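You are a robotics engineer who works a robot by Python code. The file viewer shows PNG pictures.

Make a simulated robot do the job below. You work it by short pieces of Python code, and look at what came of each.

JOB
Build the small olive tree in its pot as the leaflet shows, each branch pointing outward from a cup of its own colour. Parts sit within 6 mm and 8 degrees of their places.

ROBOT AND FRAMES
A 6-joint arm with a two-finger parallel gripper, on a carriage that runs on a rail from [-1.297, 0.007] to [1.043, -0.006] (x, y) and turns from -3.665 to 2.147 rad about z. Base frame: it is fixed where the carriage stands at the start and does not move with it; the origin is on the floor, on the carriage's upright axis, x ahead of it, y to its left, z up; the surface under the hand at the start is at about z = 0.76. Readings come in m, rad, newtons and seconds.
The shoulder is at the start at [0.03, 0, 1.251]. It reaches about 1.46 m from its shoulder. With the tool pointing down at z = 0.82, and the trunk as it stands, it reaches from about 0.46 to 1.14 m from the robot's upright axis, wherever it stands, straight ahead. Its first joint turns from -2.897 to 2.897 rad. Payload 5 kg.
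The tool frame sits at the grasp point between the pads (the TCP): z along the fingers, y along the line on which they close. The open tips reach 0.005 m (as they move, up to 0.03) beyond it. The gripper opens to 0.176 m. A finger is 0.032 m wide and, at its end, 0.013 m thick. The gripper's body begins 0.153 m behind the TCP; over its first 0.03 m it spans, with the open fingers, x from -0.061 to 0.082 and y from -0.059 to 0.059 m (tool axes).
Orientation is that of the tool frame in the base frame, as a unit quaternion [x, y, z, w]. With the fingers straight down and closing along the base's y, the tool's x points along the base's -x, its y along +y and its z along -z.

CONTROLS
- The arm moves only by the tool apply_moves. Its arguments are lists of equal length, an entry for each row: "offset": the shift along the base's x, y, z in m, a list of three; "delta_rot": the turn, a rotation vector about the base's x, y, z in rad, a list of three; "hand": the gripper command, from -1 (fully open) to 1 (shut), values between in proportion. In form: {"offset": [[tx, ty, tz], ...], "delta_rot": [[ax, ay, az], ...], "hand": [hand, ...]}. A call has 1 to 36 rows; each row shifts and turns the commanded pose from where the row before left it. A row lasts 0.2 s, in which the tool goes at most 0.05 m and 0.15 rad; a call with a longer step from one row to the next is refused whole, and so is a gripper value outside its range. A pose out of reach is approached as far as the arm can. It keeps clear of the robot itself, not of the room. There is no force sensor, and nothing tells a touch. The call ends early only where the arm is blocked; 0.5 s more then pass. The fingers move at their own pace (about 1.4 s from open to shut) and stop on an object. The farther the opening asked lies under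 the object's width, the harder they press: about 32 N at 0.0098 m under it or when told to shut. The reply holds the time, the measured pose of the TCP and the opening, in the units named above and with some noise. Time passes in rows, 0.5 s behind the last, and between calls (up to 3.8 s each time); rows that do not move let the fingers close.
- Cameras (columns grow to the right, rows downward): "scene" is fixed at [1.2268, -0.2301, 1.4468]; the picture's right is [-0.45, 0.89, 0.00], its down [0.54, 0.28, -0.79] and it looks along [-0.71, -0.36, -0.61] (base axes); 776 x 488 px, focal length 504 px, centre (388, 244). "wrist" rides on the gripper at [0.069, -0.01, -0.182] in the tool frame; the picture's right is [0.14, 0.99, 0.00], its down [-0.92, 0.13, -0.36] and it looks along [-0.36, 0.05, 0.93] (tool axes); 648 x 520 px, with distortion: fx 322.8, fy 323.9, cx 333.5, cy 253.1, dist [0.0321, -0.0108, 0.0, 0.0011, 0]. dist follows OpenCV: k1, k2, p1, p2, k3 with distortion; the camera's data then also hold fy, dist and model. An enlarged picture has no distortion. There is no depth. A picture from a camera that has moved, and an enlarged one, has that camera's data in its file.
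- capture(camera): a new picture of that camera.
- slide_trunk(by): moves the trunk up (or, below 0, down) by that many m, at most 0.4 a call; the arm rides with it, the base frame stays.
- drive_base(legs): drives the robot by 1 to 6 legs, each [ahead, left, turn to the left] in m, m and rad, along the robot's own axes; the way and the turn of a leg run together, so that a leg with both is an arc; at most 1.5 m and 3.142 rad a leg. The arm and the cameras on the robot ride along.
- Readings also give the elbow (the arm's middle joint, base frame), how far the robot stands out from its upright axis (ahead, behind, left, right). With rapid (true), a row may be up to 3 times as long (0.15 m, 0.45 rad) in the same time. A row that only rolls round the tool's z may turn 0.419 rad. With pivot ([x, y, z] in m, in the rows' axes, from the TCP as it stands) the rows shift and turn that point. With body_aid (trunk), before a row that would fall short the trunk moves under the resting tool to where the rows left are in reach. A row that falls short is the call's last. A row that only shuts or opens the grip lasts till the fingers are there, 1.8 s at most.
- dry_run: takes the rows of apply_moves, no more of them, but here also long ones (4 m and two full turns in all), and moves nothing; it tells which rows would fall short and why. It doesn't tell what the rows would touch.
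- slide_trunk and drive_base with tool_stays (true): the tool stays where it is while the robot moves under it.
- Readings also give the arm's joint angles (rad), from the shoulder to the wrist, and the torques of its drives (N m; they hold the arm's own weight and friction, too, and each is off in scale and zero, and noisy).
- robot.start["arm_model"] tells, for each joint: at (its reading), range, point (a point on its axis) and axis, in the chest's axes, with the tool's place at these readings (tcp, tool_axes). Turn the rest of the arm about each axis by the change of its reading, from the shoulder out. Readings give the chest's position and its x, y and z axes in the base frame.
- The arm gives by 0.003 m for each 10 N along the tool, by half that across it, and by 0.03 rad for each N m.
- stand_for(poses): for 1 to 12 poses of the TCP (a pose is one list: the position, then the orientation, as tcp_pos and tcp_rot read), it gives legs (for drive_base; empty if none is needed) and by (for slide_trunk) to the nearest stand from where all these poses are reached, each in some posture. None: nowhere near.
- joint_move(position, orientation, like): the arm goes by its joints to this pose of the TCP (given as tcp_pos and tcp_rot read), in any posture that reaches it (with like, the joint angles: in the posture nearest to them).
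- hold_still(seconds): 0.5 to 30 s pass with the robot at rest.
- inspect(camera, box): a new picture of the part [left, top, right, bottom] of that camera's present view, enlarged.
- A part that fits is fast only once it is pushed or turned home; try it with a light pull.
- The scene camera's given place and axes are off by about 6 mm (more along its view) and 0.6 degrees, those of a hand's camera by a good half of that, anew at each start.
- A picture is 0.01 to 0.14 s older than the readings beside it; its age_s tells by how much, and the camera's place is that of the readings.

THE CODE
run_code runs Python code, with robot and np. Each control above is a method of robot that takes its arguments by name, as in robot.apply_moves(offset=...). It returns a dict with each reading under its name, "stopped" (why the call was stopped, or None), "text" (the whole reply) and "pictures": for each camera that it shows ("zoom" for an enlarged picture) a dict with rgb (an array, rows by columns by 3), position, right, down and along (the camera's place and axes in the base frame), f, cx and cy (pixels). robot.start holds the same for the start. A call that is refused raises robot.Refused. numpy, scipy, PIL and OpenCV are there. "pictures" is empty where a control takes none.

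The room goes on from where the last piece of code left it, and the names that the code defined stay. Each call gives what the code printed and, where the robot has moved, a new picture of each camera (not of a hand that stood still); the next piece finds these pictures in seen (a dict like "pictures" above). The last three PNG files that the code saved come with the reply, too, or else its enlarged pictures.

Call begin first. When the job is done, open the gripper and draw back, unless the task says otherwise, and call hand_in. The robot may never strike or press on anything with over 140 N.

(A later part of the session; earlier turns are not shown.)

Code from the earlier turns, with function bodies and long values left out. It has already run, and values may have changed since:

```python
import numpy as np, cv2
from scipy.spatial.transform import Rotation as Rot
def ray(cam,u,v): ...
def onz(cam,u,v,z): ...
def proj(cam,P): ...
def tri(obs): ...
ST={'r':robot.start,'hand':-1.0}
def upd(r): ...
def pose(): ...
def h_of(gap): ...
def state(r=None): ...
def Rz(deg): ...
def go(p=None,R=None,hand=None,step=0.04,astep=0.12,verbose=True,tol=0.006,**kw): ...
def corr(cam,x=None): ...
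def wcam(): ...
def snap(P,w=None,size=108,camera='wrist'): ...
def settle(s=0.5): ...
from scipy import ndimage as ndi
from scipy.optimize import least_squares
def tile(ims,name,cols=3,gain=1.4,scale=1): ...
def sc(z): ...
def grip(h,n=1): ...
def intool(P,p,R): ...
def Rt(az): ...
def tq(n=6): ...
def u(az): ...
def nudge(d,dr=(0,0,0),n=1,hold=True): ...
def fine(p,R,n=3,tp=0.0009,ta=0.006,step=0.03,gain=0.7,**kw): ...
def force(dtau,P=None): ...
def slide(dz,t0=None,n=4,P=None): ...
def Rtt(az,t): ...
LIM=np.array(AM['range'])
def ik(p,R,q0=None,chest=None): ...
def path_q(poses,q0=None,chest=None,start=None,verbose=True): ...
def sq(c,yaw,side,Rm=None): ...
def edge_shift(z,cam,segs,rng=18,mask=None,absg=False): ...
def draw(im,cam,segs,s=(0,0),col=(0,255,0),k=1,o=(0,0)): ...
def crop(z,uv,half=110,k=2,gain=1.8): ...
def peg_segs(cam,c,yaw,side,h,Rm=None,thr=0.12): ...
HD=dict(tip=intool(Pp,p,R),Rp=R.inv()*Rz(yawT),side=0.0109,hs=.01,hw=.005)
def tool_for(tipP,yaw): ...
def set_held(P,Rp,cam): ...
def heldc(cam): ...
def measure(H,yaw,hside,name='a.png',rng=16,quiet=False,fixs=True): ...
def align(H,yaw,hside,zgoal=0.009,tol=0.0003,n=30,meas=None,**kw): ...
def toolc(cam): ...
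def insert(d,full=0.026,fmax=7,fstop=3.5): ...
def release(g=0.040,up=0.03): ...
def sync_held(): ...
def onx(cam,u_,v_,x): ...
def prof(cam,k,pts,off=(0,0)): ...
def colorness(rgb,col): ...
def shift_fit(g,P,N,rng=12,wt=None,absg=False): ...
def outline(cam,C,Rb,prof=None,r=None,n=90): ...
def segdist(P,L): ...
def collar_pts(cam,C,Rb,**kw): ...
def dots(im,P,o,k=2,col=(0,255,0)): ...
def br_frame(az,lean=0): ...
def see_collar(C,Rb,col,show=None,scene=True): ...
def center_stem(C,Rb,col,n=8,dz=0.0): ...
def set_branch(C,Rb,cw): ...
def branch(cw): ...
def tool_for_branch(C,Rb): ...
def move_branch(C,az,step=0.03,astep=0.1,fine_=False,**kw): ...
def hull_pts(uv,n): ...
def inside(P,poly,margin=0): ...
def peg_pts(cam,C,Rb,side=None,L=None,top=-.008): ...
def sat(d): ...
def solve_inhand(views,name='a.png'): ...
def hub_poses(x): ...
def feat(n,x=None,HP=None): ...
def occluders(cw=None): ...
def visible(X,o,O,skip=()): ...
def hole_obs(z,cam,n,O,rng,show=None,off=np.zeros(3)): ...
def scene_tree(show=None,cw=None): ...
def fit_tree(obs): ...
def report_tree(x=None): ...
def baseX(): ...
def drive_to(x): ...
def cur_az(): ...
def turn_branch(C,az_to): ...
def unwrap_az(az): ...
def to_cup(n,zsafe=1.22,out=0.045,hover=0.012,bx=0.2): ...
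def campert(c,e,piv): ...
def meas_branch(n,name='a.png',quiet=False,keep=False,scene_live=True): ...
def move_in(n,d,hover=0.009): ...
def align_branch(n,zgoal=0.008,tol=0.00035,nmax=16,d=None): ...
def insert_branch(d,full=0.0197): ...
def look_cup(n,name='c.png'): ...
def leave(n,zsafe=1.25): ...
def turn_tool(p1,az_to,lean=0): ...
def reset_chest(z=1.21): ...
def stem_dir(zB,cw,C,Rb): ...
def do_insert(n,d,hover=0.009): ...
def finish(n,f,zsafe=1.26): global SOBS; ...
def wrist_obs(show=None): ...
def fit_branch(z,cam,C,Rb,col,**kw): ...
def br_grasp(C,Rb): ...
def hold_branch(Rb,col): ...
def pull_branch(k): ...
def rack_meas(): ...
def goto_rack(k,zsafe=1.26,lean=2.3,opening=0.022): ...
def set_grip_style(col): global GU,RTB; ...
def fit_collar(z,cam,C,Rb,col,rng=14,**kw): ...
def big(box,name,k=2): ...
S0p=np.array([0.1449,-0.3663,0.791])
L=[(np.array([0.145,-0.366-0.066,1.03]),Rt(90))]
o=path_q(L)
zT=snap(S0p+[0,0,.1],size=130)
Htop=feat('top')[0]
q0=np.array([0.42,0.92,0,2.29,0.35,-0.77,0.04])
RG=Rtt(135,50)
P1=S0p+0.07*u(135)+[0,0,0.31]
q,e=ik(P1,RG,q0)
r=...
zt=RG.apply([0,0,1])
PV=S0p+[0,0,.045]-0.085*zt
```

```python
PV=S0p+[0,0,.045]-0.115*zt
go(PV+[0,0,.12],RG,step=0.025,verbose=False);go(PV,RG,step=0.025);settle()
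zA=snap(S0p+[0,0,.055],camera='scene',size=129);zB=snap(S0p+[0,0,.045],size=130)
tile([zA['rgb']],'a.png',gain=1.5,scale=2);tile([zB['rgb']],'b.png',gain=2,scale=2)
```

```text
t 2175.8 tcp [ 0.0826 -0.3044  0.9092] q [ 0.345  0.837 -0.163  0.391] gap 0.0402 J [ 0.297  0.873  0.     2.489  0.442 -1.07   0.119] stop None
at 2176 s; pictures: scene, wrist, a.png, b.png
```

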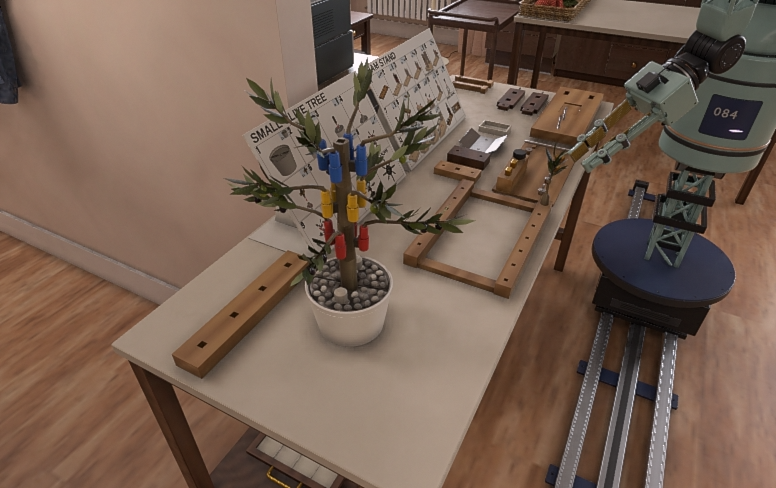

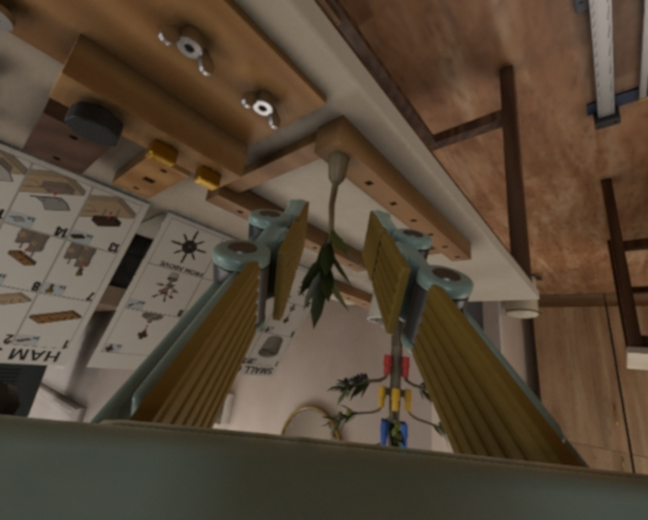

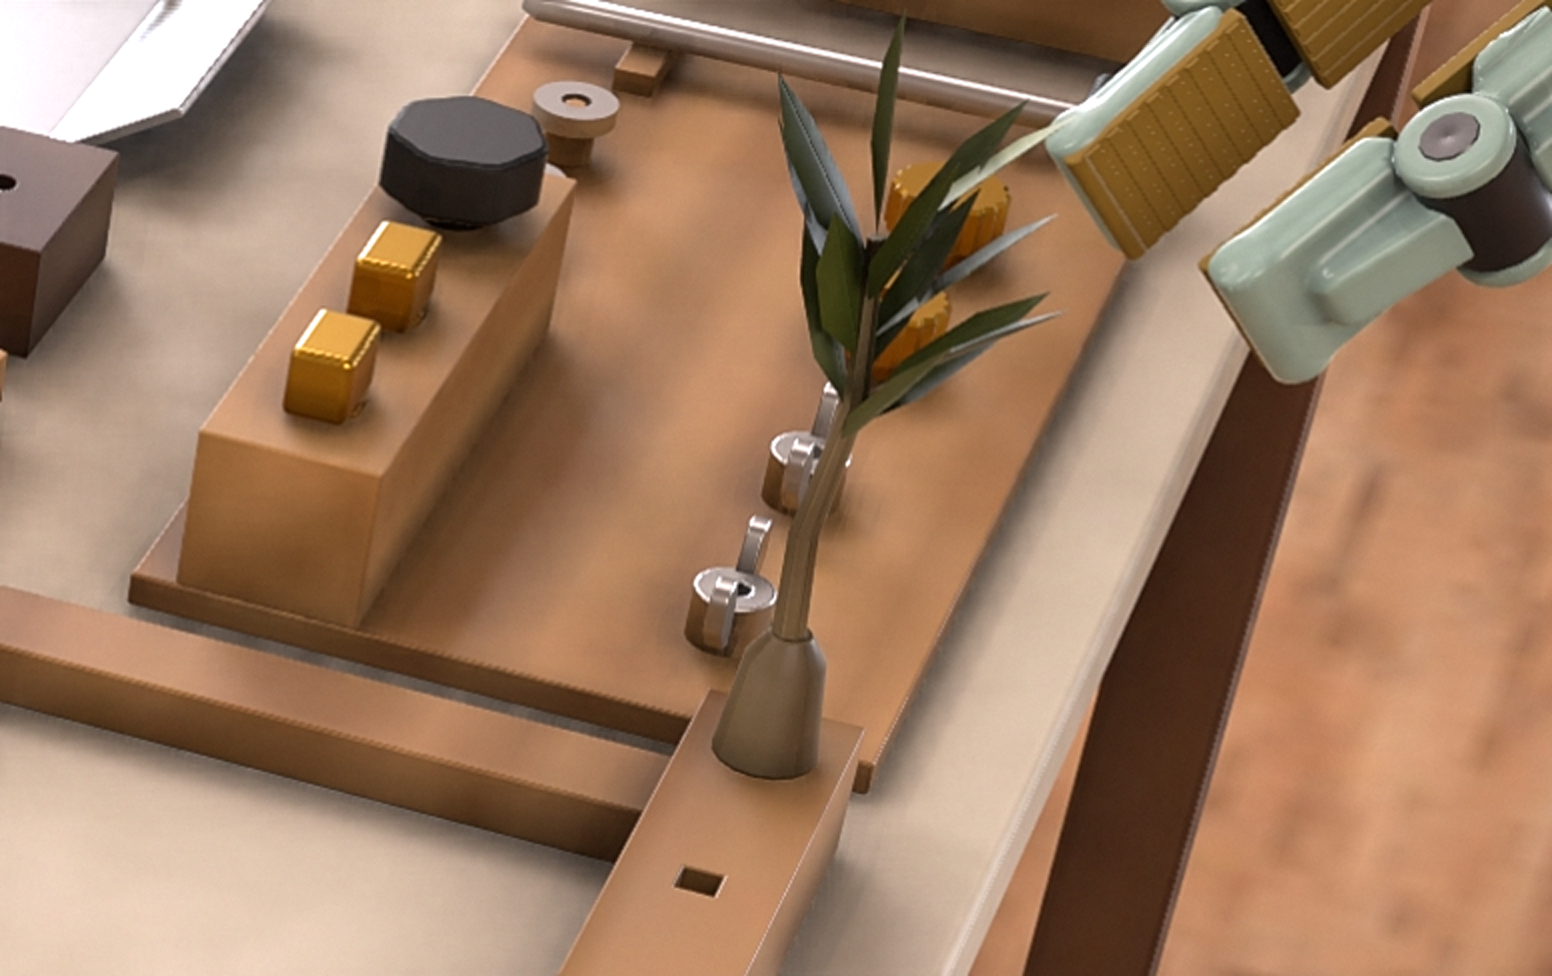

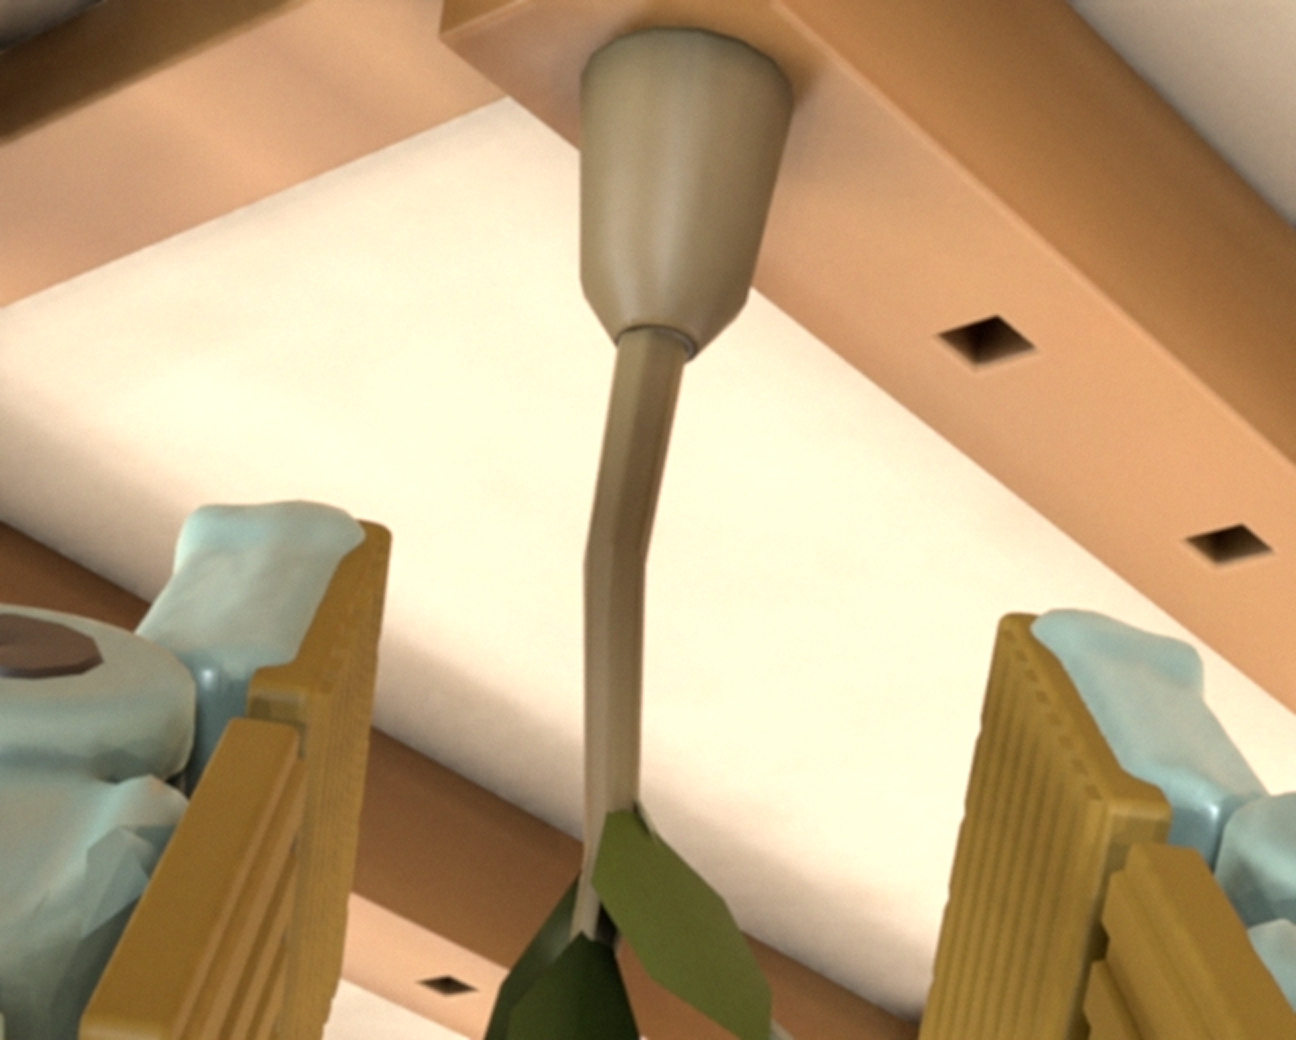

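```python
cs=sc(zA);cw=corr(zB)
pts={'bottom':((765,750),(686,97)),'shoulder':((789,665),(664,290)),'basetop':((791,636),(654,352)),'kink':((801,535),(616,556)),'leaf1':((848,420),(610,820))}
SP={}
for k,(a,b) in pts.items():
    P,e=tri([(cs,a[0]/2-.25,a[1]/2-.25),(cw,b[0]/2-.25,b[1]/2-.25)]);SP[k]=P;print(k,P,np.round(e,4),'in az135 frame',(Rz(-135).apply(P-S0p)*1000).round(1))
kw=cw['f']/((SP['kink']-cw['position'])@cw['along'])
print('px/mm',kw/1000*2,'stem dia',66/(kw/500),'base dia',212/(cw['f']/((SP['bottom']-cw['position'])@cw['along'])/500),'shoulder',168/(cw['f']/((SP['shoulder']-cw['position'])@cw['along'])/500))
# rack hole yaw
for uv in([(937,335),(997,316),(1037,347),(977,367)],):
    Q=np.array([onz(cw,a/2,b/2,0.791) for a,b in uv]);print(Q,np.linalg.norm(np.diff(np.r_[Q,Q[:1]],axis=0),axis=1))
cT=corr(zT)
for a,b in[((0,141),(440,205)),((0,286),(425,344))]:
    A=onz(cT,647-a[0],519-a[1],.791);B=onz(cT,647-b[0],519-b[1],.791);print('bar dir',np.degrees(np.arctan2(*(A-B)[[1,0]])))
```

```text
bottom [ 0.1425 -0.3651  0.7917] [0. 0.] in az135 frame [2.5 0.9 0.7]
shoulder [ 0.1428 -0.3647  0.8126] [0.0006 0.0006] in az135 frame [ 2.6  0.3 21.6]
basetop [ 0.1431 -0.3654  0.8191] [0.0005 0.0005] in az135 frame [ 1.9  0.7 28.1]
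kink [ 0.1426 -0.3674  0.8406] [0.0003 0.0003] in az135 frame [ 0.9  2.4 49.6]
leaf1 [ 0.1425 -0.3639  0.8674] [0.0001 0.0001] in az135 frame [ 3.4 -0.  76.4]
px/mm 10.898851918426256 stem dia 6.055683708154289 base dia 20.37673800156986 shoulder 15.80111601231278
[[ 0.1908 -0.3692  0.791 ]
 [ 0.1909 -0.3615  0.791 ]
 [ 0.1982 -0.3612  0.791 ]
 [ 0.1984 -0.3691  0.791 ]] [0.0077 0.0073 0.0079 0.0076]
bar dir 0.2225074001006074
bar dir 0.949282569561038
at 2176 s; pictures: none, as the robot has not moved
```

```python
PG=S0p+Rz(135).apply([0.0175,0.0017,0]);PG[2]=0.850
grip(h_of(0.020))
go(PG-0.08*zt,RG,step=0.015,verbose=False);fine(PG-0.03*zt,RG,n=1,step=0.012)
def view_shoot(Pc,name='a.png'):
    zA=snap(Pc,camera='scene',size=129);zB=snap(Pc,size=108);cs=sc(zA);cw=corr(zB)
    a=np.clip(zA['rgb']*1.5,0,255).astype(np.uint8);b=np.clip(zB['rgb']*2.0,0,255).astype(np.uint8)
    for im,c in((a,cs),(b,cw)):
        for k,P in SP.items():
            x,y=proj(c,P)[0];cv2.circle(im,(int(round(x)),int(round(y))),2,(0,255,0),-1)
    p,R=toolc(cw)
    for x in(-.016,0,.016):
        xx,yy=proj(cw,p+R.apply([x,0,.028]))[0];cv2.circle(b,(int(round(xx)),int(round(yy))),2,(255,0,255),-1)
    tile([a,b],name,cols=2,gain=1);return zA,zB
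zA,zB=view_shoot(SP['basetop']+[0,0,.01])
```

```text
fine 1 err mm [ 0.  -1.   0.3] deg [ 0.18 -0.04 -0.2 ] gap 0.0198 J [ 0.344  0.942  0.     2.384  0.405 -1.042  0.099]
at 2180 s; pictures: scene, wrist, a.png
```

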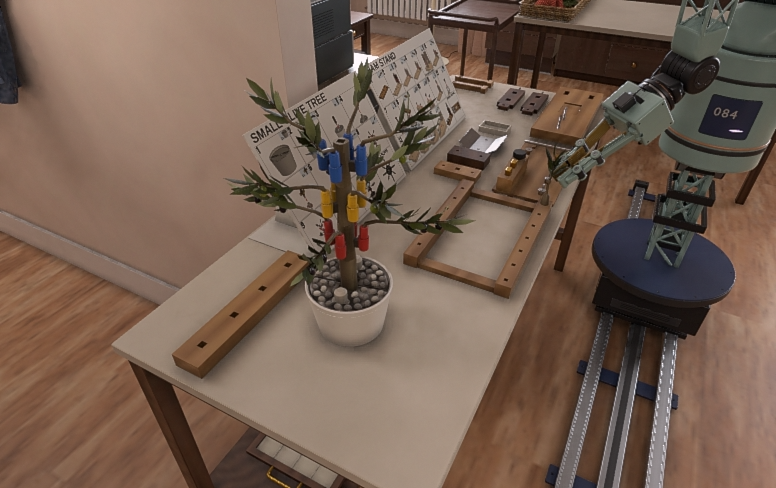

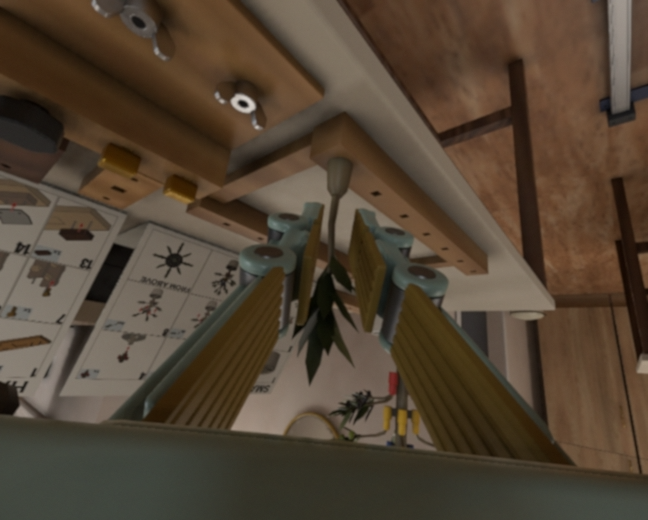

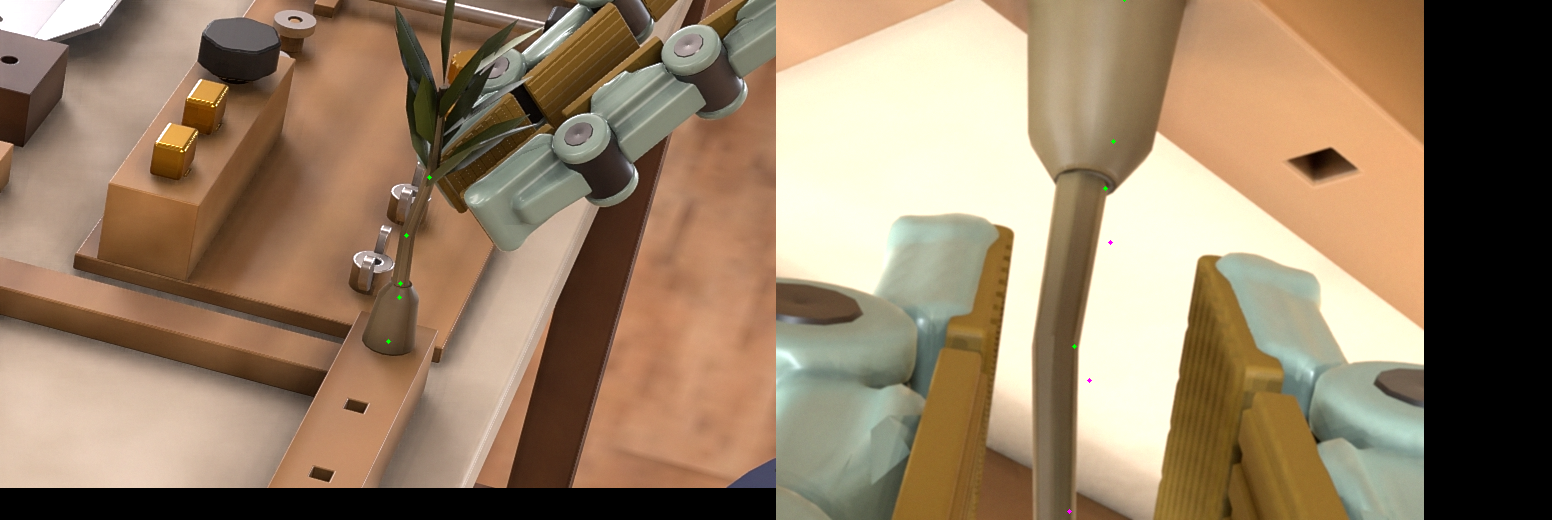

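```python
def stem_segs(cam,sh=np.zeros(3)):
    S=[];pts=[SP['basetop']+[0,0,.003],SP['kink'],SP['kink']+(SP['leaf1']-SP['kink'])*0.6]
    for A,B in zip(pts[:-1],pts[1:]):
        A=A+sh;B=B+sh;n=np.cross(B-A,(A+B)/2-cam['position']);n/=np.linalg.norm(n)
        for s in(-1,1): S.append((A+s*.003*n,B+s*.003*n,(A+B)/2))
    return S
def cone_segs(cam,C,Rm=None):
    Rm=Rm or Rot.identity();prof=[(0,.0102),(.0215,.0079),(.0275,.0040)];S=[];ax=Rm.apply([0,0,1])
    n=np.cross(ax,C-cam['position']);n/=np.linalg.norm(n)
    for (h0,r0),(h1,r1) in zip(prof[:-1],prof[1:]):
        for s in(-1,1): S.append((C+h0*ax+s*r0*n,C+h1*ax+s*r1*n,C+ax*.01))
    return S
def stem_off(name='a.png'):
    zB=snap(SP['basetop']+[0,0,.006],size=108);cw=corr(zB);C=np.r_[SP['bottom'][:2],0.7915]
    S=stem_segs(cw)[:2]+cone_segs(cw,C);s,q=edge_shift(zB,cw,S,30)
    Pm=SP['kink']+Rz(135).apply([0,-0.0007,0]);o,dd=ray(cw,*(proj(cw,Pm)[0]+s));Pw=o+dd*((Pm-o)@dd)
    p,R=toolc(cw);t=intool(Pw,p,R)
    b=np.clip(zB['rgb']*2.0,0,255).astype(np.uint8);draw(b,cw,S,s)
    if name: tile([b],name,gain=1)
    print('stem in tool mm',(t*1000).round(1),'shift px',s.round(1),'q %.2f'%q);return t
t=stem_off()
want=RG.inv().apply(SP['kink']-PG);print('want',want*1000)
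for i in range(4):
    if abs(t[1])<0.0008: break
    nudge(RG.apply([0,t[1]*0.7,0]));t=stem_off()
```

```text
stem in tool mm [-3.  -2.9 49.2] shift px [-20.2   0.3] q 0.28
want [-3.5193 -0.7038 18.7789]
stem in tool mm [-3.5 -1.1 50.1] shift px [-4.  -3.7] q 0.30
stem in tool mm [-3.6 -0.1 50.1] shift px [-11.2   2. ] q 0.30
at 2182 s; pictures: scene, wrist, a.png
```

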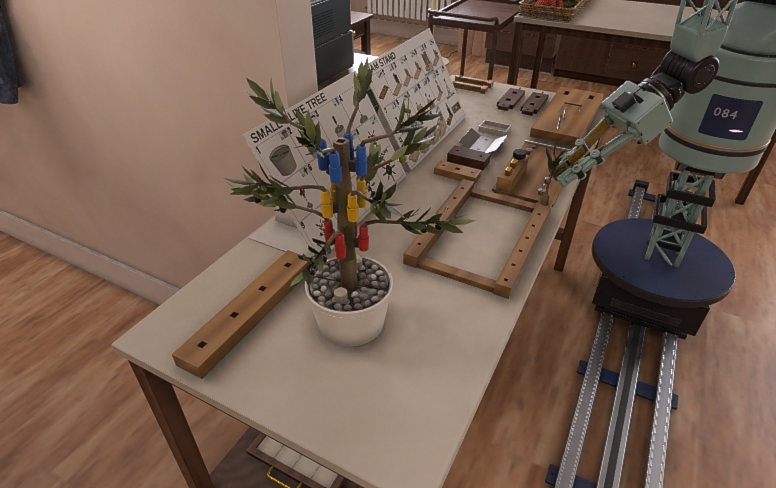

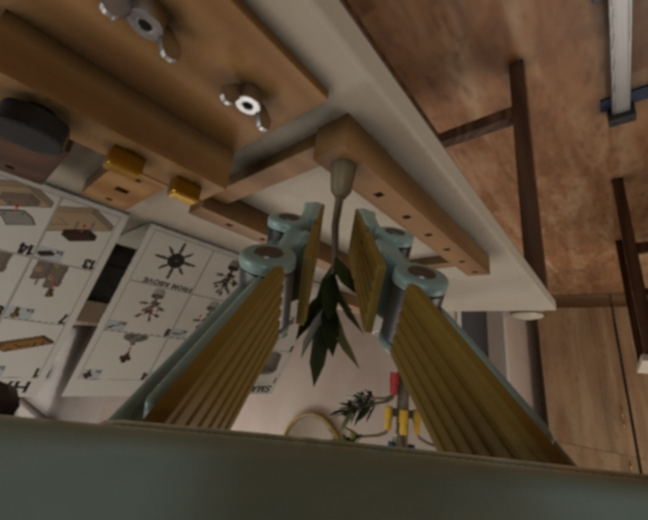

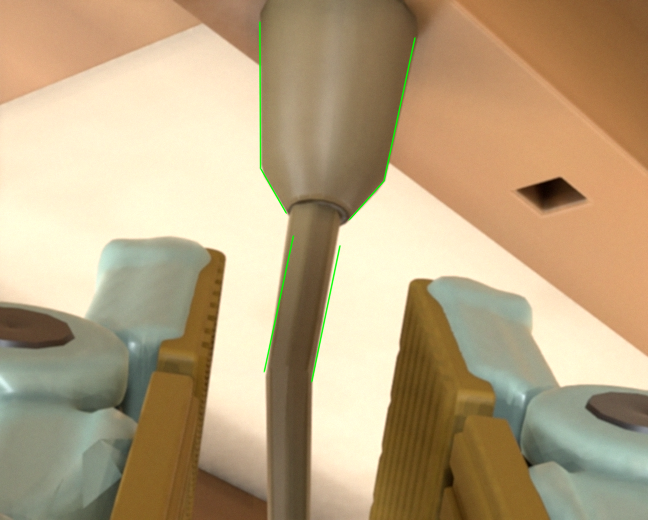

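```python
nudge(0.018*zt,n=3);t=stem_off()
nudge((t[2]-0.0188)*zt+RG.apply([(t[0]+0.0035)*.7,t[1]*0.7,0]),n=3);t=stem_off()
for i in range(6):
    if abs(t[1])<0.0005 and abs(t[0]+0.0035)<0.0012 and abs(t[2]-0.0188)<0.0015: break
    nudge(RG.apply([(t[0]+0.0035)*.5,t[1]*0.6,(t[2]-0.0188)*.5]));t=stem_off()
zA,zB=view_shoot(SP['basetop']+[0,0,.01],'b.png')
```

```text
stem in tool mm [-3.5  0.1 33.8] shift px [ -3.9 -10.5] q 0.31
stem in tool mm [-2.8 -0.3 17.1] shift px [-6.3 -7.2] q 0.32
stem in tool mm [-3.6 -0.5 18.2] shift px [-13.3 -13.2] q 0.31
stem in tool mm [-3.4  0.4 17.1] shift px [-15.8  -8.6] q 0.30
stem in tool mm [-3.4 -0.  18.8] shift px [-7.3  0.3] q 0.32
at 2188 s; pictures: scene, wrist, a.png, b.png
```

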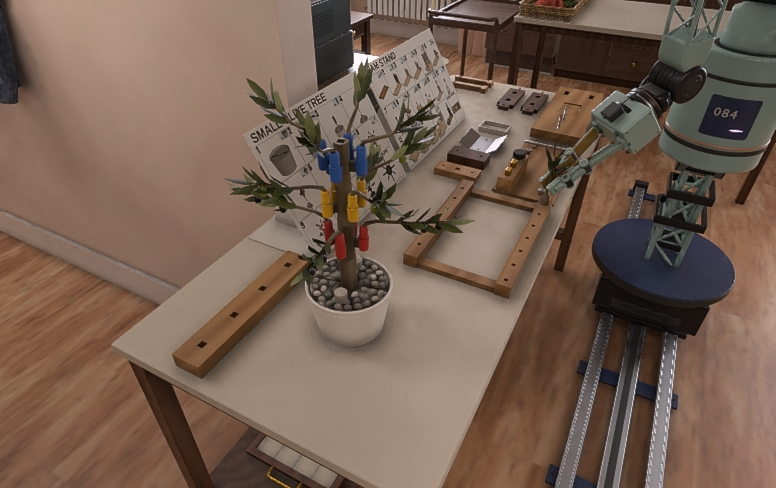

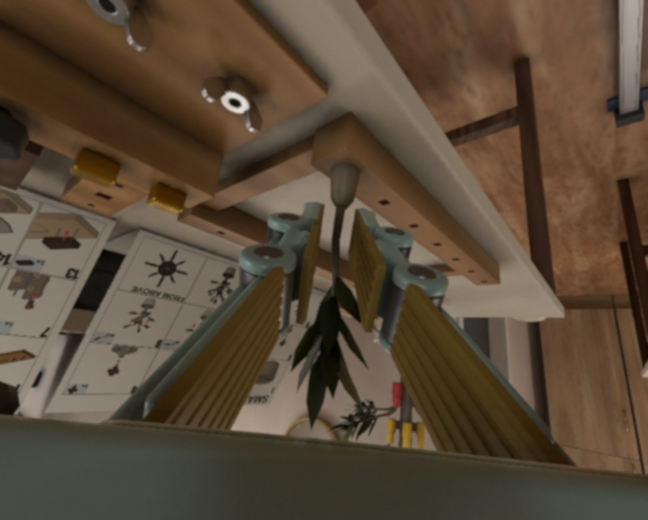

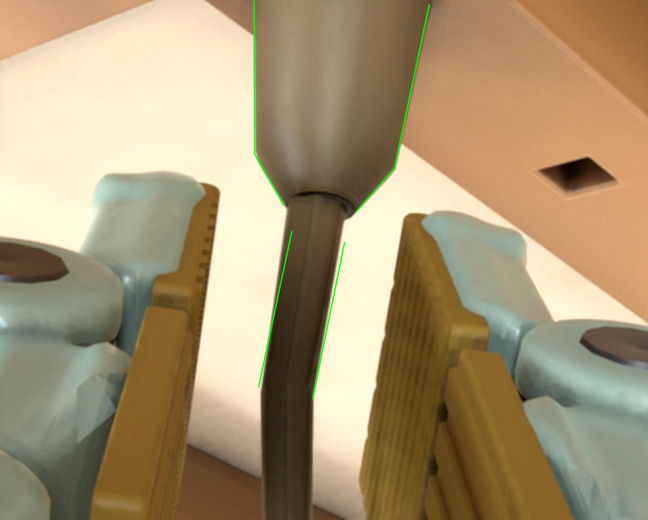

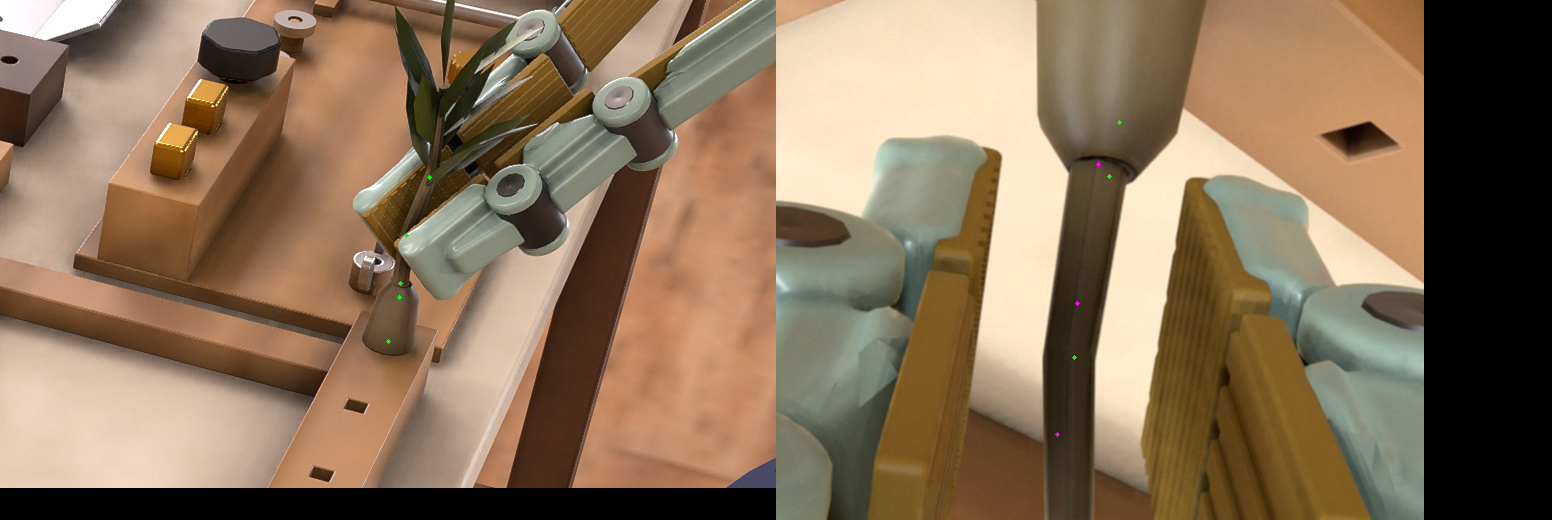

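```python
grip(h_of(0.012));settle();grip(1.0);settle();gap=ST['r']['finger_gap'];print('gap',gap);assert 0.004<gap<0.0095
t=stem_off('c.png')
t0=tq(5)
for dz in(0.003,0.006,0.008,0.010,0.015):
    upd(robot.slide_trunk(by=dz));f=force(tq(3)-t0);print('pull',f.round(1),end=' ')
    assert np.linalg.norm(f)<7
settle()
Cb=np.r_[SP['bottom'][:2],0.791+0.042]
zA=snap(Cb,camera='scene',size=129);zB=snap(Cb,size=108)
tile([zA['rgb']],'a.png',gain=1.5,scale=2);tile([zB['rgb']],'b.png',gain=2,scale=2)
```

```text
gap 0.0068
stem in tool mm [-3.4  0.2 18.7] shift px [-6.8  1.5] q 0.25
pull [-0.5  1.2  0.1] pull [-0.6  1.6  0.5] pull [ 0.2  0.8 -0.2] pull [0.1 1.  0.3] pull [ 1.3  0.2 -1.4]
at 2205 s; pictures: scene, wrist, c.png, a.png, b.png
```

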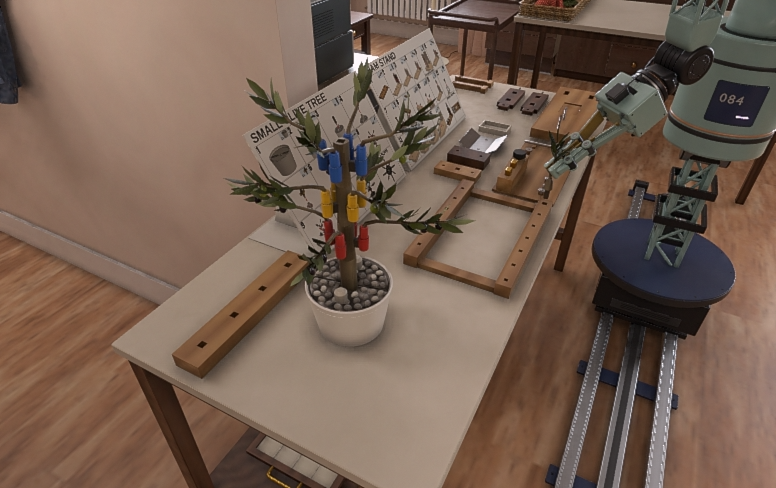

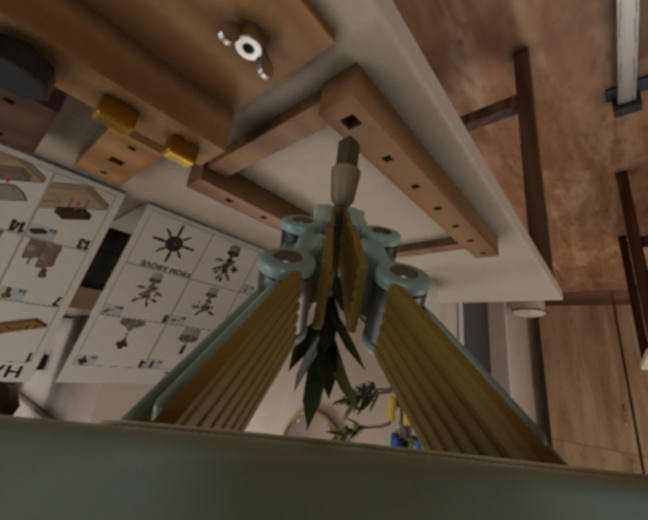

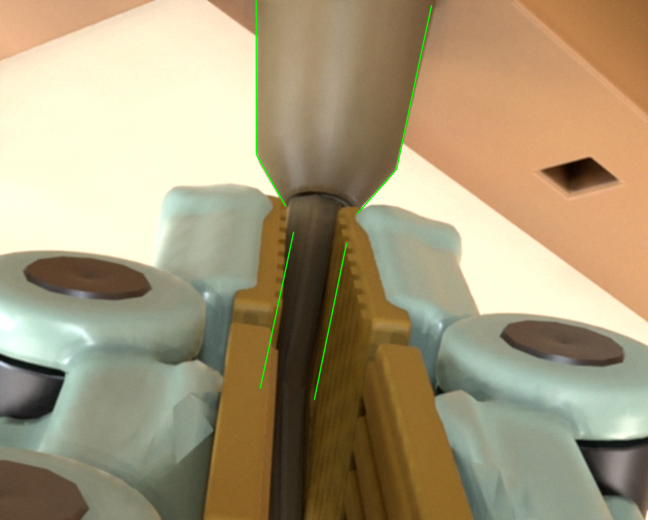

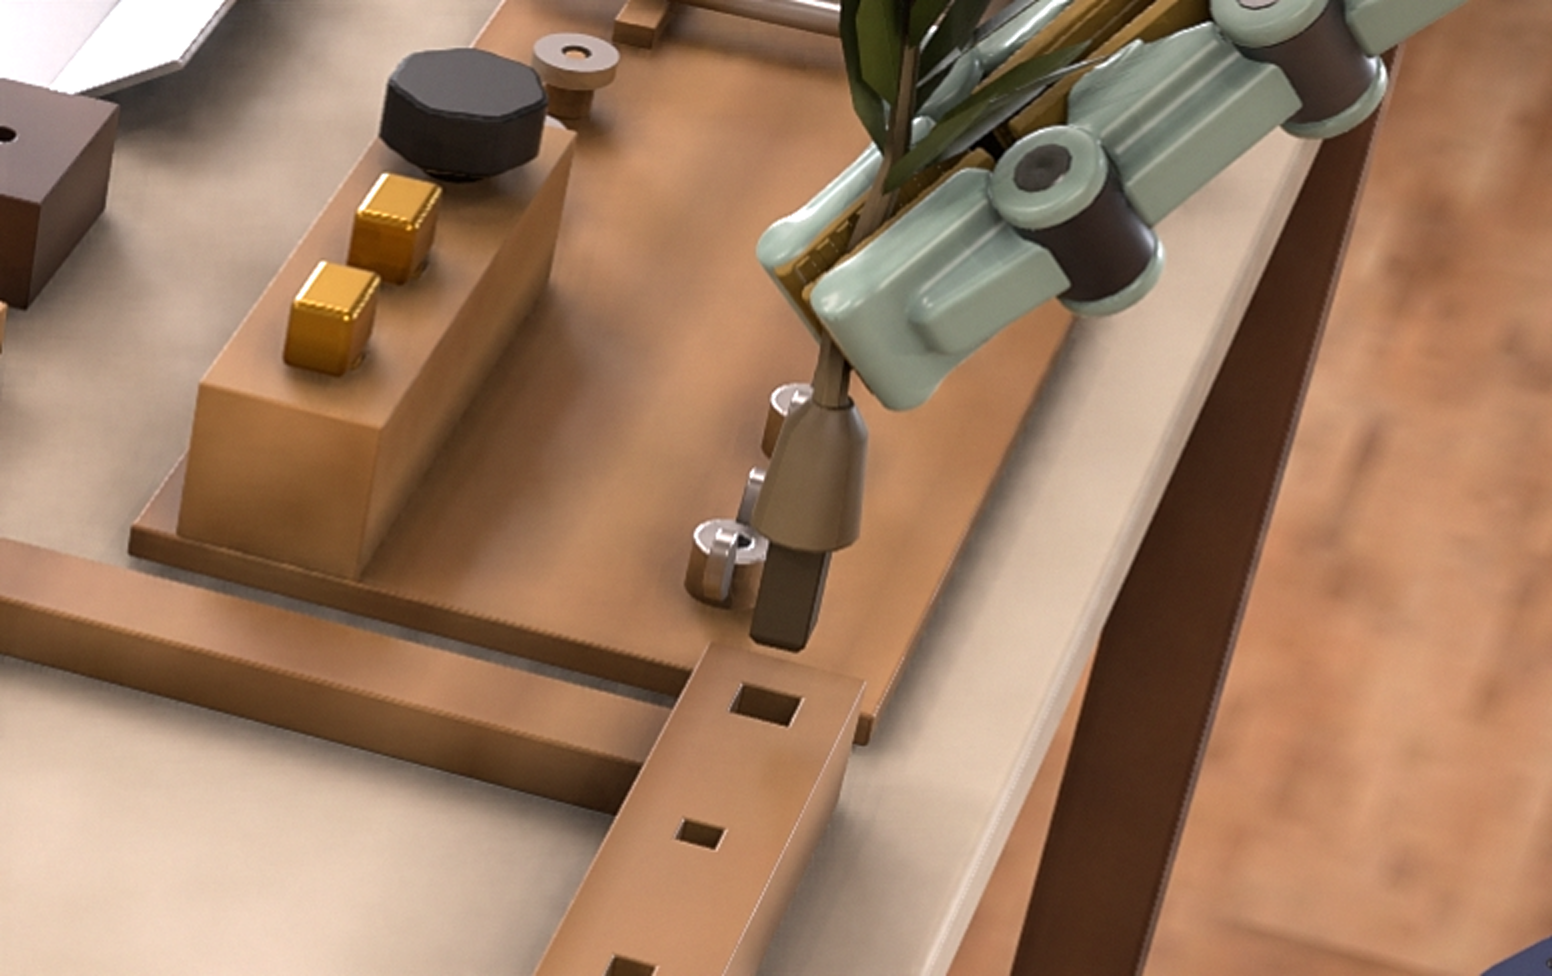

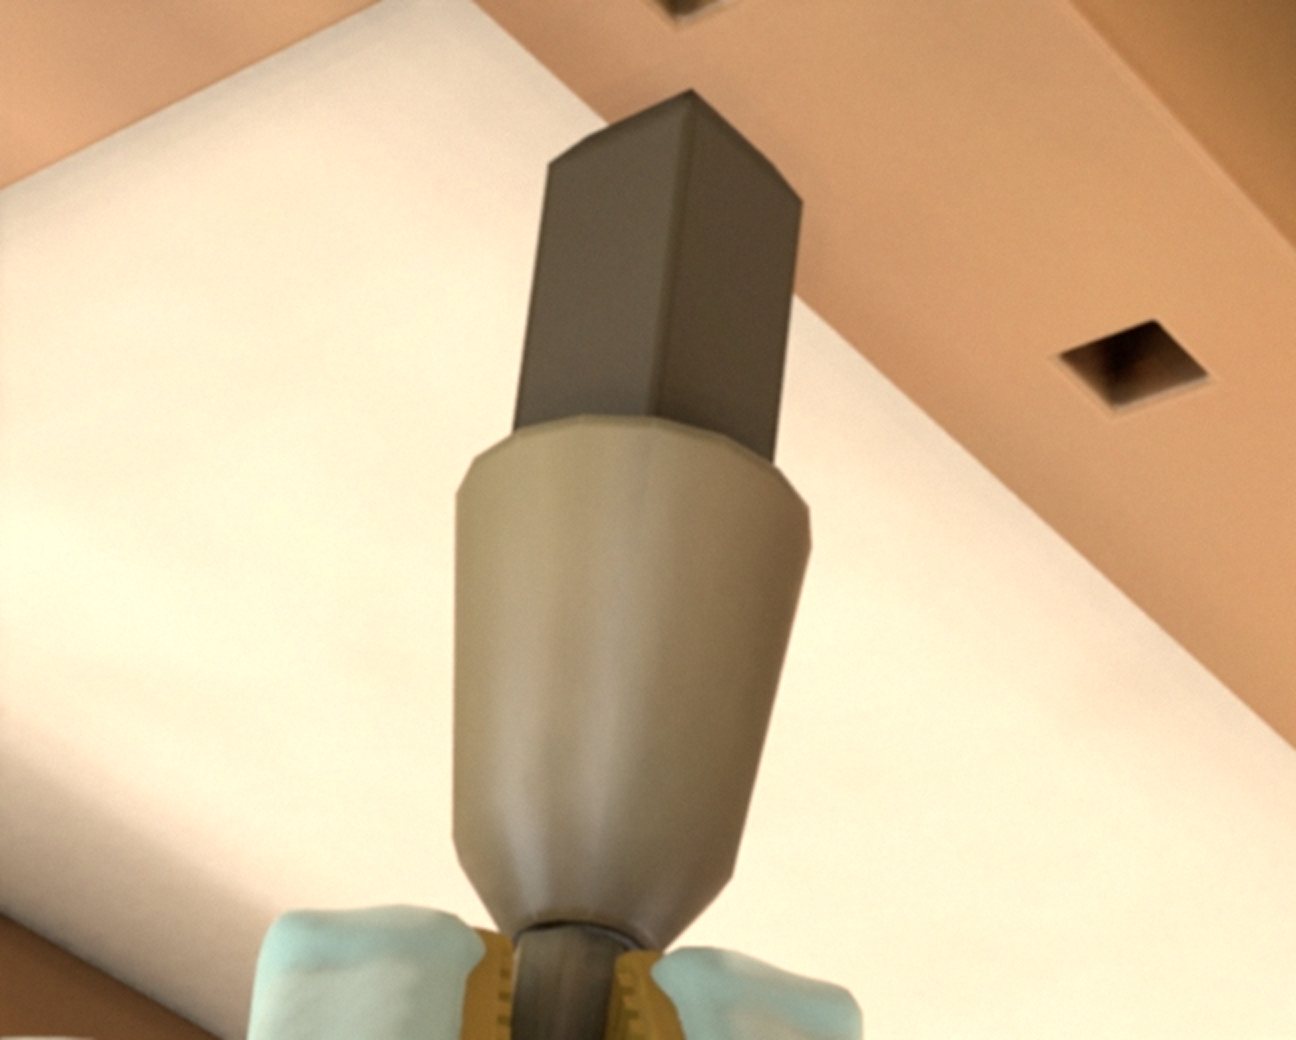

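```python
SH=dict(L=0.0235,side=0.0109)   # L: base underside to the start of the chamfer
def shoot_segs(cam,C,Rm,L=None,inner=True):
    L=L or SH['L'];ax=Rm.apply([0,0,1]);tip=C-L*ax
    S=peg_segs(cam,tip,0,SH['side'],L-0.008,Rm,thr=0.05)
    n=np.cross(ax,C-cam['position']);n/=np.linalg.norm(n)
    for s in(-1,1):
        S.append((C+.002*ax+s*.0100*n,C+.0205*ax+s*.0080*n,C+ax*.01))
    return S
def near_edge(cam,C,Rm,L):
    ax=Rm.apply([0,0,1]);Q=sq(C-L*ax,0,SH['side'],Rm);i=np.argmin(np.linalg.norm(Q-cam['position'],axis=1))
    return Q[i]+0.002*ax,Q[i]+(L-.008)*ax
def edge_pts(z,cam,S,sh,rng,n=12):
    g=np.log(ndi.gaussian_filter(z['rgb'].astype(float).max(2),0.9)+12);gy,gx=np.gradient(g);out=[]
    for j,(A,B,I) in enumerate(S):
        a,b,c=proj(cam,np.array([A,B,I]))+sh;d=(b-a)/np.linalg.norm(b-a);N=np.array([-d[1],d[0]]);N*=-np.sign((c-a)@N)
        for t in np.linspace(.18,.82,n):
            p=a+(b-a)*t;r=np.arange(-rng,rng+.01,.1);Q=p+r[:,None]*N
            v=np.abs(ndi.map_coordinates(gx,Q.T[::-1],order=1)*N[0]+ndi.map_coordinates(gy,Q.T[::-1],order=1)*N[1])
            w=np.maximum(v-0.6*v.max(),0);k=v.argmax();w[np.abs(r-r[k])>1.5]=0
            if v.max()>0.02 and 0<k<len(r)-1: out.append((j,p+N*(r@w/w.sum()),v.max()))
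    return out
def fit_shoot(C,Rm,views,fitL=False,rngs=(6,3,2),name='a.png'):
    # views: (zoom, cam, weight); the first is the hand camera, the others get a free picture shift
    x=np.zeros(7+2*(len(views)-1));L0=SH['L']
    def un(x): return C+x[:3],Rm*Rot.from_rotvec(x[3:6]),L0+x[6]
    shs=[edge_shift(z,c,shoot_segs(c,C,Rm),25,absg=False)[0] for z,c,w in views]
    o,dd=ray(views[0][1],*(proj(views[0][1],C)[0]+shs[0]));x[:3]=o+dd*((C-o)@dd)-C
    for i in range(1,len(views)): x[5+2*i:7+2*i]=proj(views[i][1],C)[0]+shs[i]-proj(views[i][1],C+x[:3])[0]
    sh=lambda x,i:np.zeros(2) if i==0 else x[5+2*i:7+2*i]
    for rng in rngs:
        Cc,Rc,L=un(x);E=[edge_pts(z,c,shoot_segs(c,Cc,Rc,L),sh(x,i),rng if i==0 else min(rng,3)) for i,(z,c,w) in enumerate(views)]
        def res(x):
            Cc,Rc,L=un(x);r=[]
            for i,(z,c,w) in enumerate(views):
                S=shoot_segs(c,Cc,Rc,L);AB=[proj(c,np.array(s[:2]))+sh(x,i) for s in S]
                for j,p,v in E[i]:
                    a,b=AB[min(j,len(AB)-1)];d=(b-a)/np.linalg.norm(b-a);r.append(w*(d[0]*(p-a)[1]-d[1]*(p-a)[0])/0.5)
                if i: r+=list(sh(x,i)/(0.0006*c['f']/np.linalg.norm(Cc-c['position']))*3)
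            return np.r_[r,x[:3]/0.005,x[3:6]/0.1,x[6]/(0.003 if fitL else 1e-5)]
        s=least_squares(res,x,x_scale=np.r_[[.001]*3,[.01]*3,.001,[1]*(len(x)-7)],loss='soft_l1');x=s.x
    Cc,Rc,L=un(x);ims=[]
    for i,(z,c,w) in enumerate(views):
        im,o=crop(z,proj(c,Cc)[0],half=200 if i==0 else 100,k=1 if i==0 else 2,gain=1.8);draw(im,c,shoot_segs(c,Cc,Rc,L),sh(x,i),k=1 if i==0 else 2,o=o);ims.append(im)
    if name: tile(ims,name,gain=1,scale=1)
    print('C',Cc,'euler',Rc.as_euler('xyz',degrees=True).round(2),'L %.1f'%(L*1000),'shifts',x[7:].round(1),'cost %.1f'%s.cost,[len(e) for e in E])
    return Cc,Rc,L
cs=sc(zA);cw=corr(zB)
Pn,e=tri([(cs,402,258),(cw,317,258)]);print(Pn,e)
Cc,Rc,L=fit_shoot(Cb,Rot.identity(),[(zB,cw,1),(zA,cs,1)],fitL=True,rngs=(14,6,3,2))
```

```text
[ 0.1414 -0.3654  0.8336] [0.0005141400758634343, 0.0005141400758633539]
C [ 0.1426 -0.366   0.834 ] euler [ 0.74 -0.63  1.68] L 25.6 shifts [1.  1.5] cost 42.8 [72, 72]
at 2205 s; pictures: a.png
```

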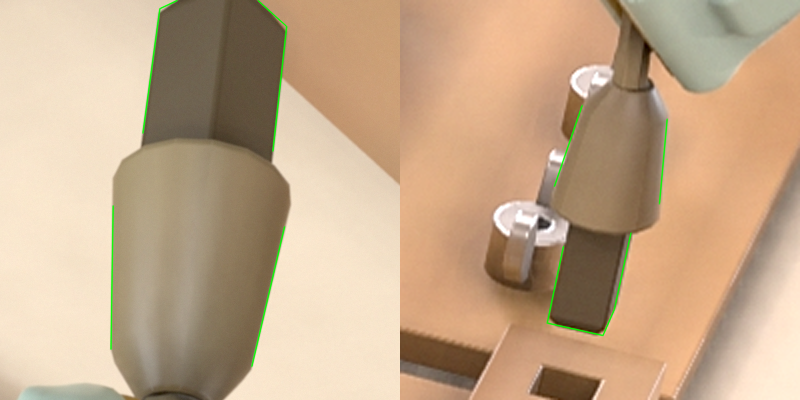

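```python
SH['L']=L
def store_shoot(Cc,Rc,cw):
    tip=Cc-SH['L']*Rc.apply([0,0,1]);set_held(tip,Rc,cw);p,R=toolc(cw);HD['tip']=intool(tip,p,R);HD['Rp']=R.inv()*Rc
HD['side']=0.0109;HD['hs']=0.014;HD['hw']=0.014
store_shoot(Cc,Rc,cw);print(HD['tip'])
YAW=12.2;Htop=feat('top')[0];BX=0.06
p0,R0=pose();chest=np.array(ST['r']['chest position']);print(chest)
dzc=1.37-chest[2];off=np.array([baseX()-BX,0,-dzc])
W=[tool_for(Htop+0.13*u(147.2)+[0,0,.15],YAW),tool_for(Htop+[0,0,.15],YAW),tool_for(Htop+[0,0,.04],YAW)]
print([w[0] for w in W])
o=path_q([(p0+[0,0,.25],R0)]+[(w[0]+off,w[1]) for w in W])
```

```text
[0.0541 0.0016 0.0661]
[-0.5788  0.0027  1.2501]
[array([ 0.5495, -0.5122,  1.3643]), array([ 0.6587, -0.5826,  1.3643]), array([ 0.6587, -0.5826,  1.2543])]
q [ 0.37  0.51  0.    2.35  0.58 -0.63 -0.2 ] min|J6| 0.63 maxstep 0.05 ok
q [ 0.99  0.26  0.    2.45 -0.6  -0.49  0.29] min|J6| 0.49 maxstep 0.16 ok
q [ 0.9   0.38  0.    2.21 -0.59 -0.36  0.37] min|J6| 0.36 maxstep 0.05 ok
q [ 0.9   0.55  0.    2.27 -0.38 -0.57  0.13] min|J6| 0.41 maxstep 0.08 ok
at 2205 s; pictures: none, as the robot has not moved
```

```python
go(p0+[0,0,.25],R0,step=0.025,verbose=False);slide(1.37-ST['r']['chest position'][2])
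go(W[0][0]+[baseX()-BX,0,0],W[0][1],step=0.025,astep=0.08);settle()
drive_to(BX);state()
o=path_q(W);assert all(x[3] and x[1]>0.2 for x in o)
go(*W[0],step=0.02,verbose=False);go(*W[1],step=0.02,verbose=False);settle()
go(*W[2],step=0.015);settle()
cw=corr(wcam());tipP,Rp=heldc(cw);C=tipP+SH['L']*Rp.apply([0,0,1])
zA=snap(C-[0,0,.02],camera='scene',size=129);zB=snap(C-[0,0,.004],size=108);cw=corr(zB);tipP,Rp=heldc(cw);C=tipP+SH['L']*Rp.apply([0,0,1])
print(tipP-Htop,Rp.as_euler('xyz',degrees=True))
Cc,Rc,L=fit_shoot(C,Rp,[(zB,cw,1),(zA,sc(zA),1)],fitL=False,rngs=(6,3,2))
tile([zA['rgb']],'b.png',gain=1.5)
```

```text
t 2213.4 tcp [-0.0868 -0.5114  1.3652] q [ 0.268  0.866 -0.132  0.401] gap 0.0068 J [ 0.99   0.255  0.     2.454 -0.602 -0.483  0.298] stop None
t 2218.5 tcp [ 0.5629 -0.5078  1.3665] q [ 0.262  0.868 -0.131  0.401] gap 0.0068 J [ 0.988  0.255  0.     2.454 -0.599 -0.482  0.291] stop None
q [ 1.01  0.25  0.    2.47 -0.61 -0.5   0.29] min|J6| 0.50 maxstep 0.03 ok
q [ 0.92  0.38  0.    2.22 -0.6  -0.38  0.37] min|J6| 0.38 maxstep 0.05 ok
q [ 0.92  0.55  0.    2.29 -0.39 -0.58  0.13] min|J6| 0.43 maxstep 0.08 ok
t 2223.7 tcp [ 0.6581 -0.582   1.2543] q [ 0.269  0.864 -0.133  0.404] gap 0.0068 J [ 0.918  0.55   0.     2.292 -0.372 -0.593  0.124] stop None
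[0.0003 0.002  0.0383] [-0.0143 -0.1478 11.8678]
C [ 0.6722 -0.5893  1.1943] euler [ 0.   -0.12 12.01] L 25.6 shifts [-6.1  2.7] cost 24.6 [68, 60]
at 2224 s; pictures: scene, wrist, a.png, b.png
```

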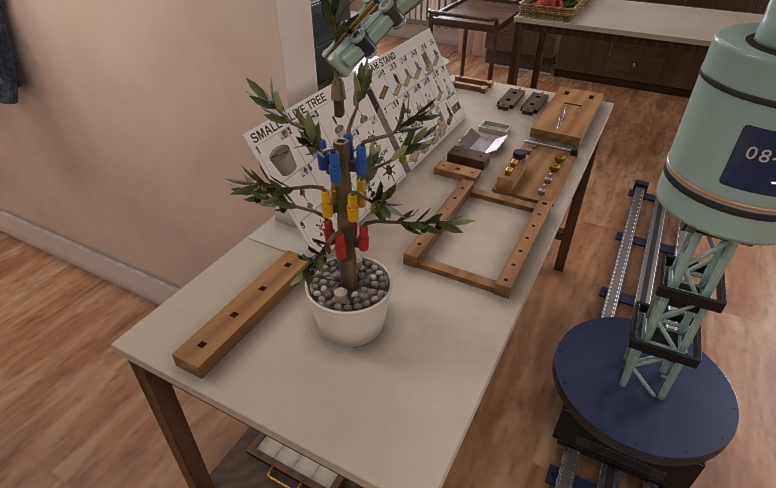

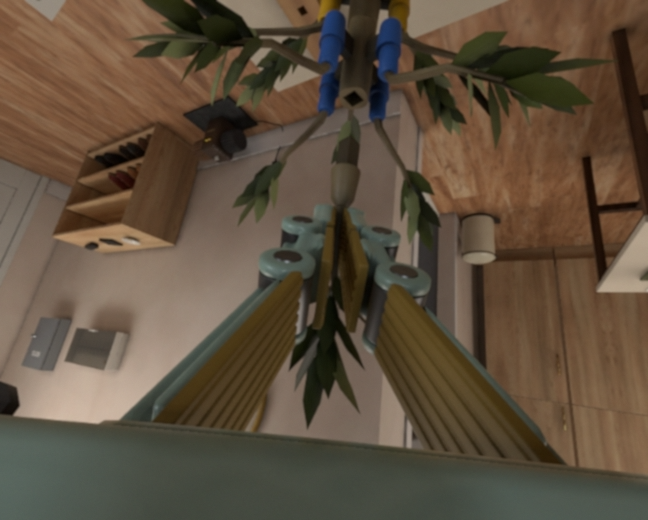

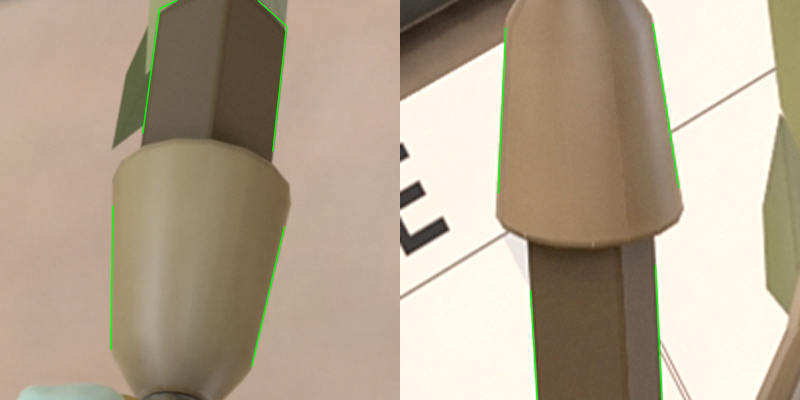

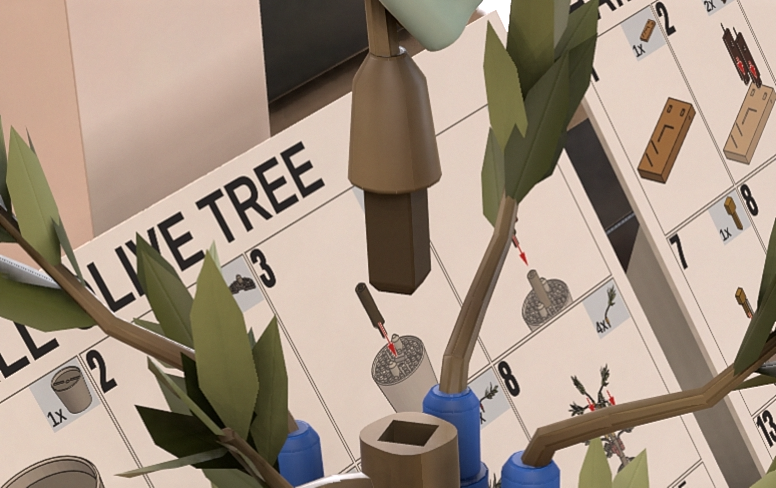

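```python
store_shoot(Cc,Rc,cw)
slide(-0.024)
d=measure(Htop,YAW,0.0114,name='b.png',fixs=False)
d=measure(Htop,YAW,0.0114,name='c.png',fixs=True)
d=align(Htop,YAW,0.0114,zgoal=0.014,n=20,fixs=False)
print(heldc(corr(wcam()))[1].as_euler('xyz',degrees=True))
```

```text
peg-hole mm [ 0.99  0.75 14.59] res 0.42 wrist-only [ 0.2  1.2 15.4] q [0.41, 0.5, 0.47, 0.53] spw [-0.2  0.3]
peg-hole mm [ 0.99  0.75 14.59] res 0.42 wrist-only [ 0.2  1.2 15.4] q [0.41, 0.5, 0.47, 0.0] spw [-0.2  0.3]
1.0,0.8,14.6(0.4) | 1.0,0.8,14.6(0.4) | -0.2,0.1,14.5(0.4)
aligned after 2 [-0.2   0.1  14.48]
[ 0.054  -0.0611 11.9534]
at 2227 s; pictures: scene, wrist, b.png, c.png, a.png
```

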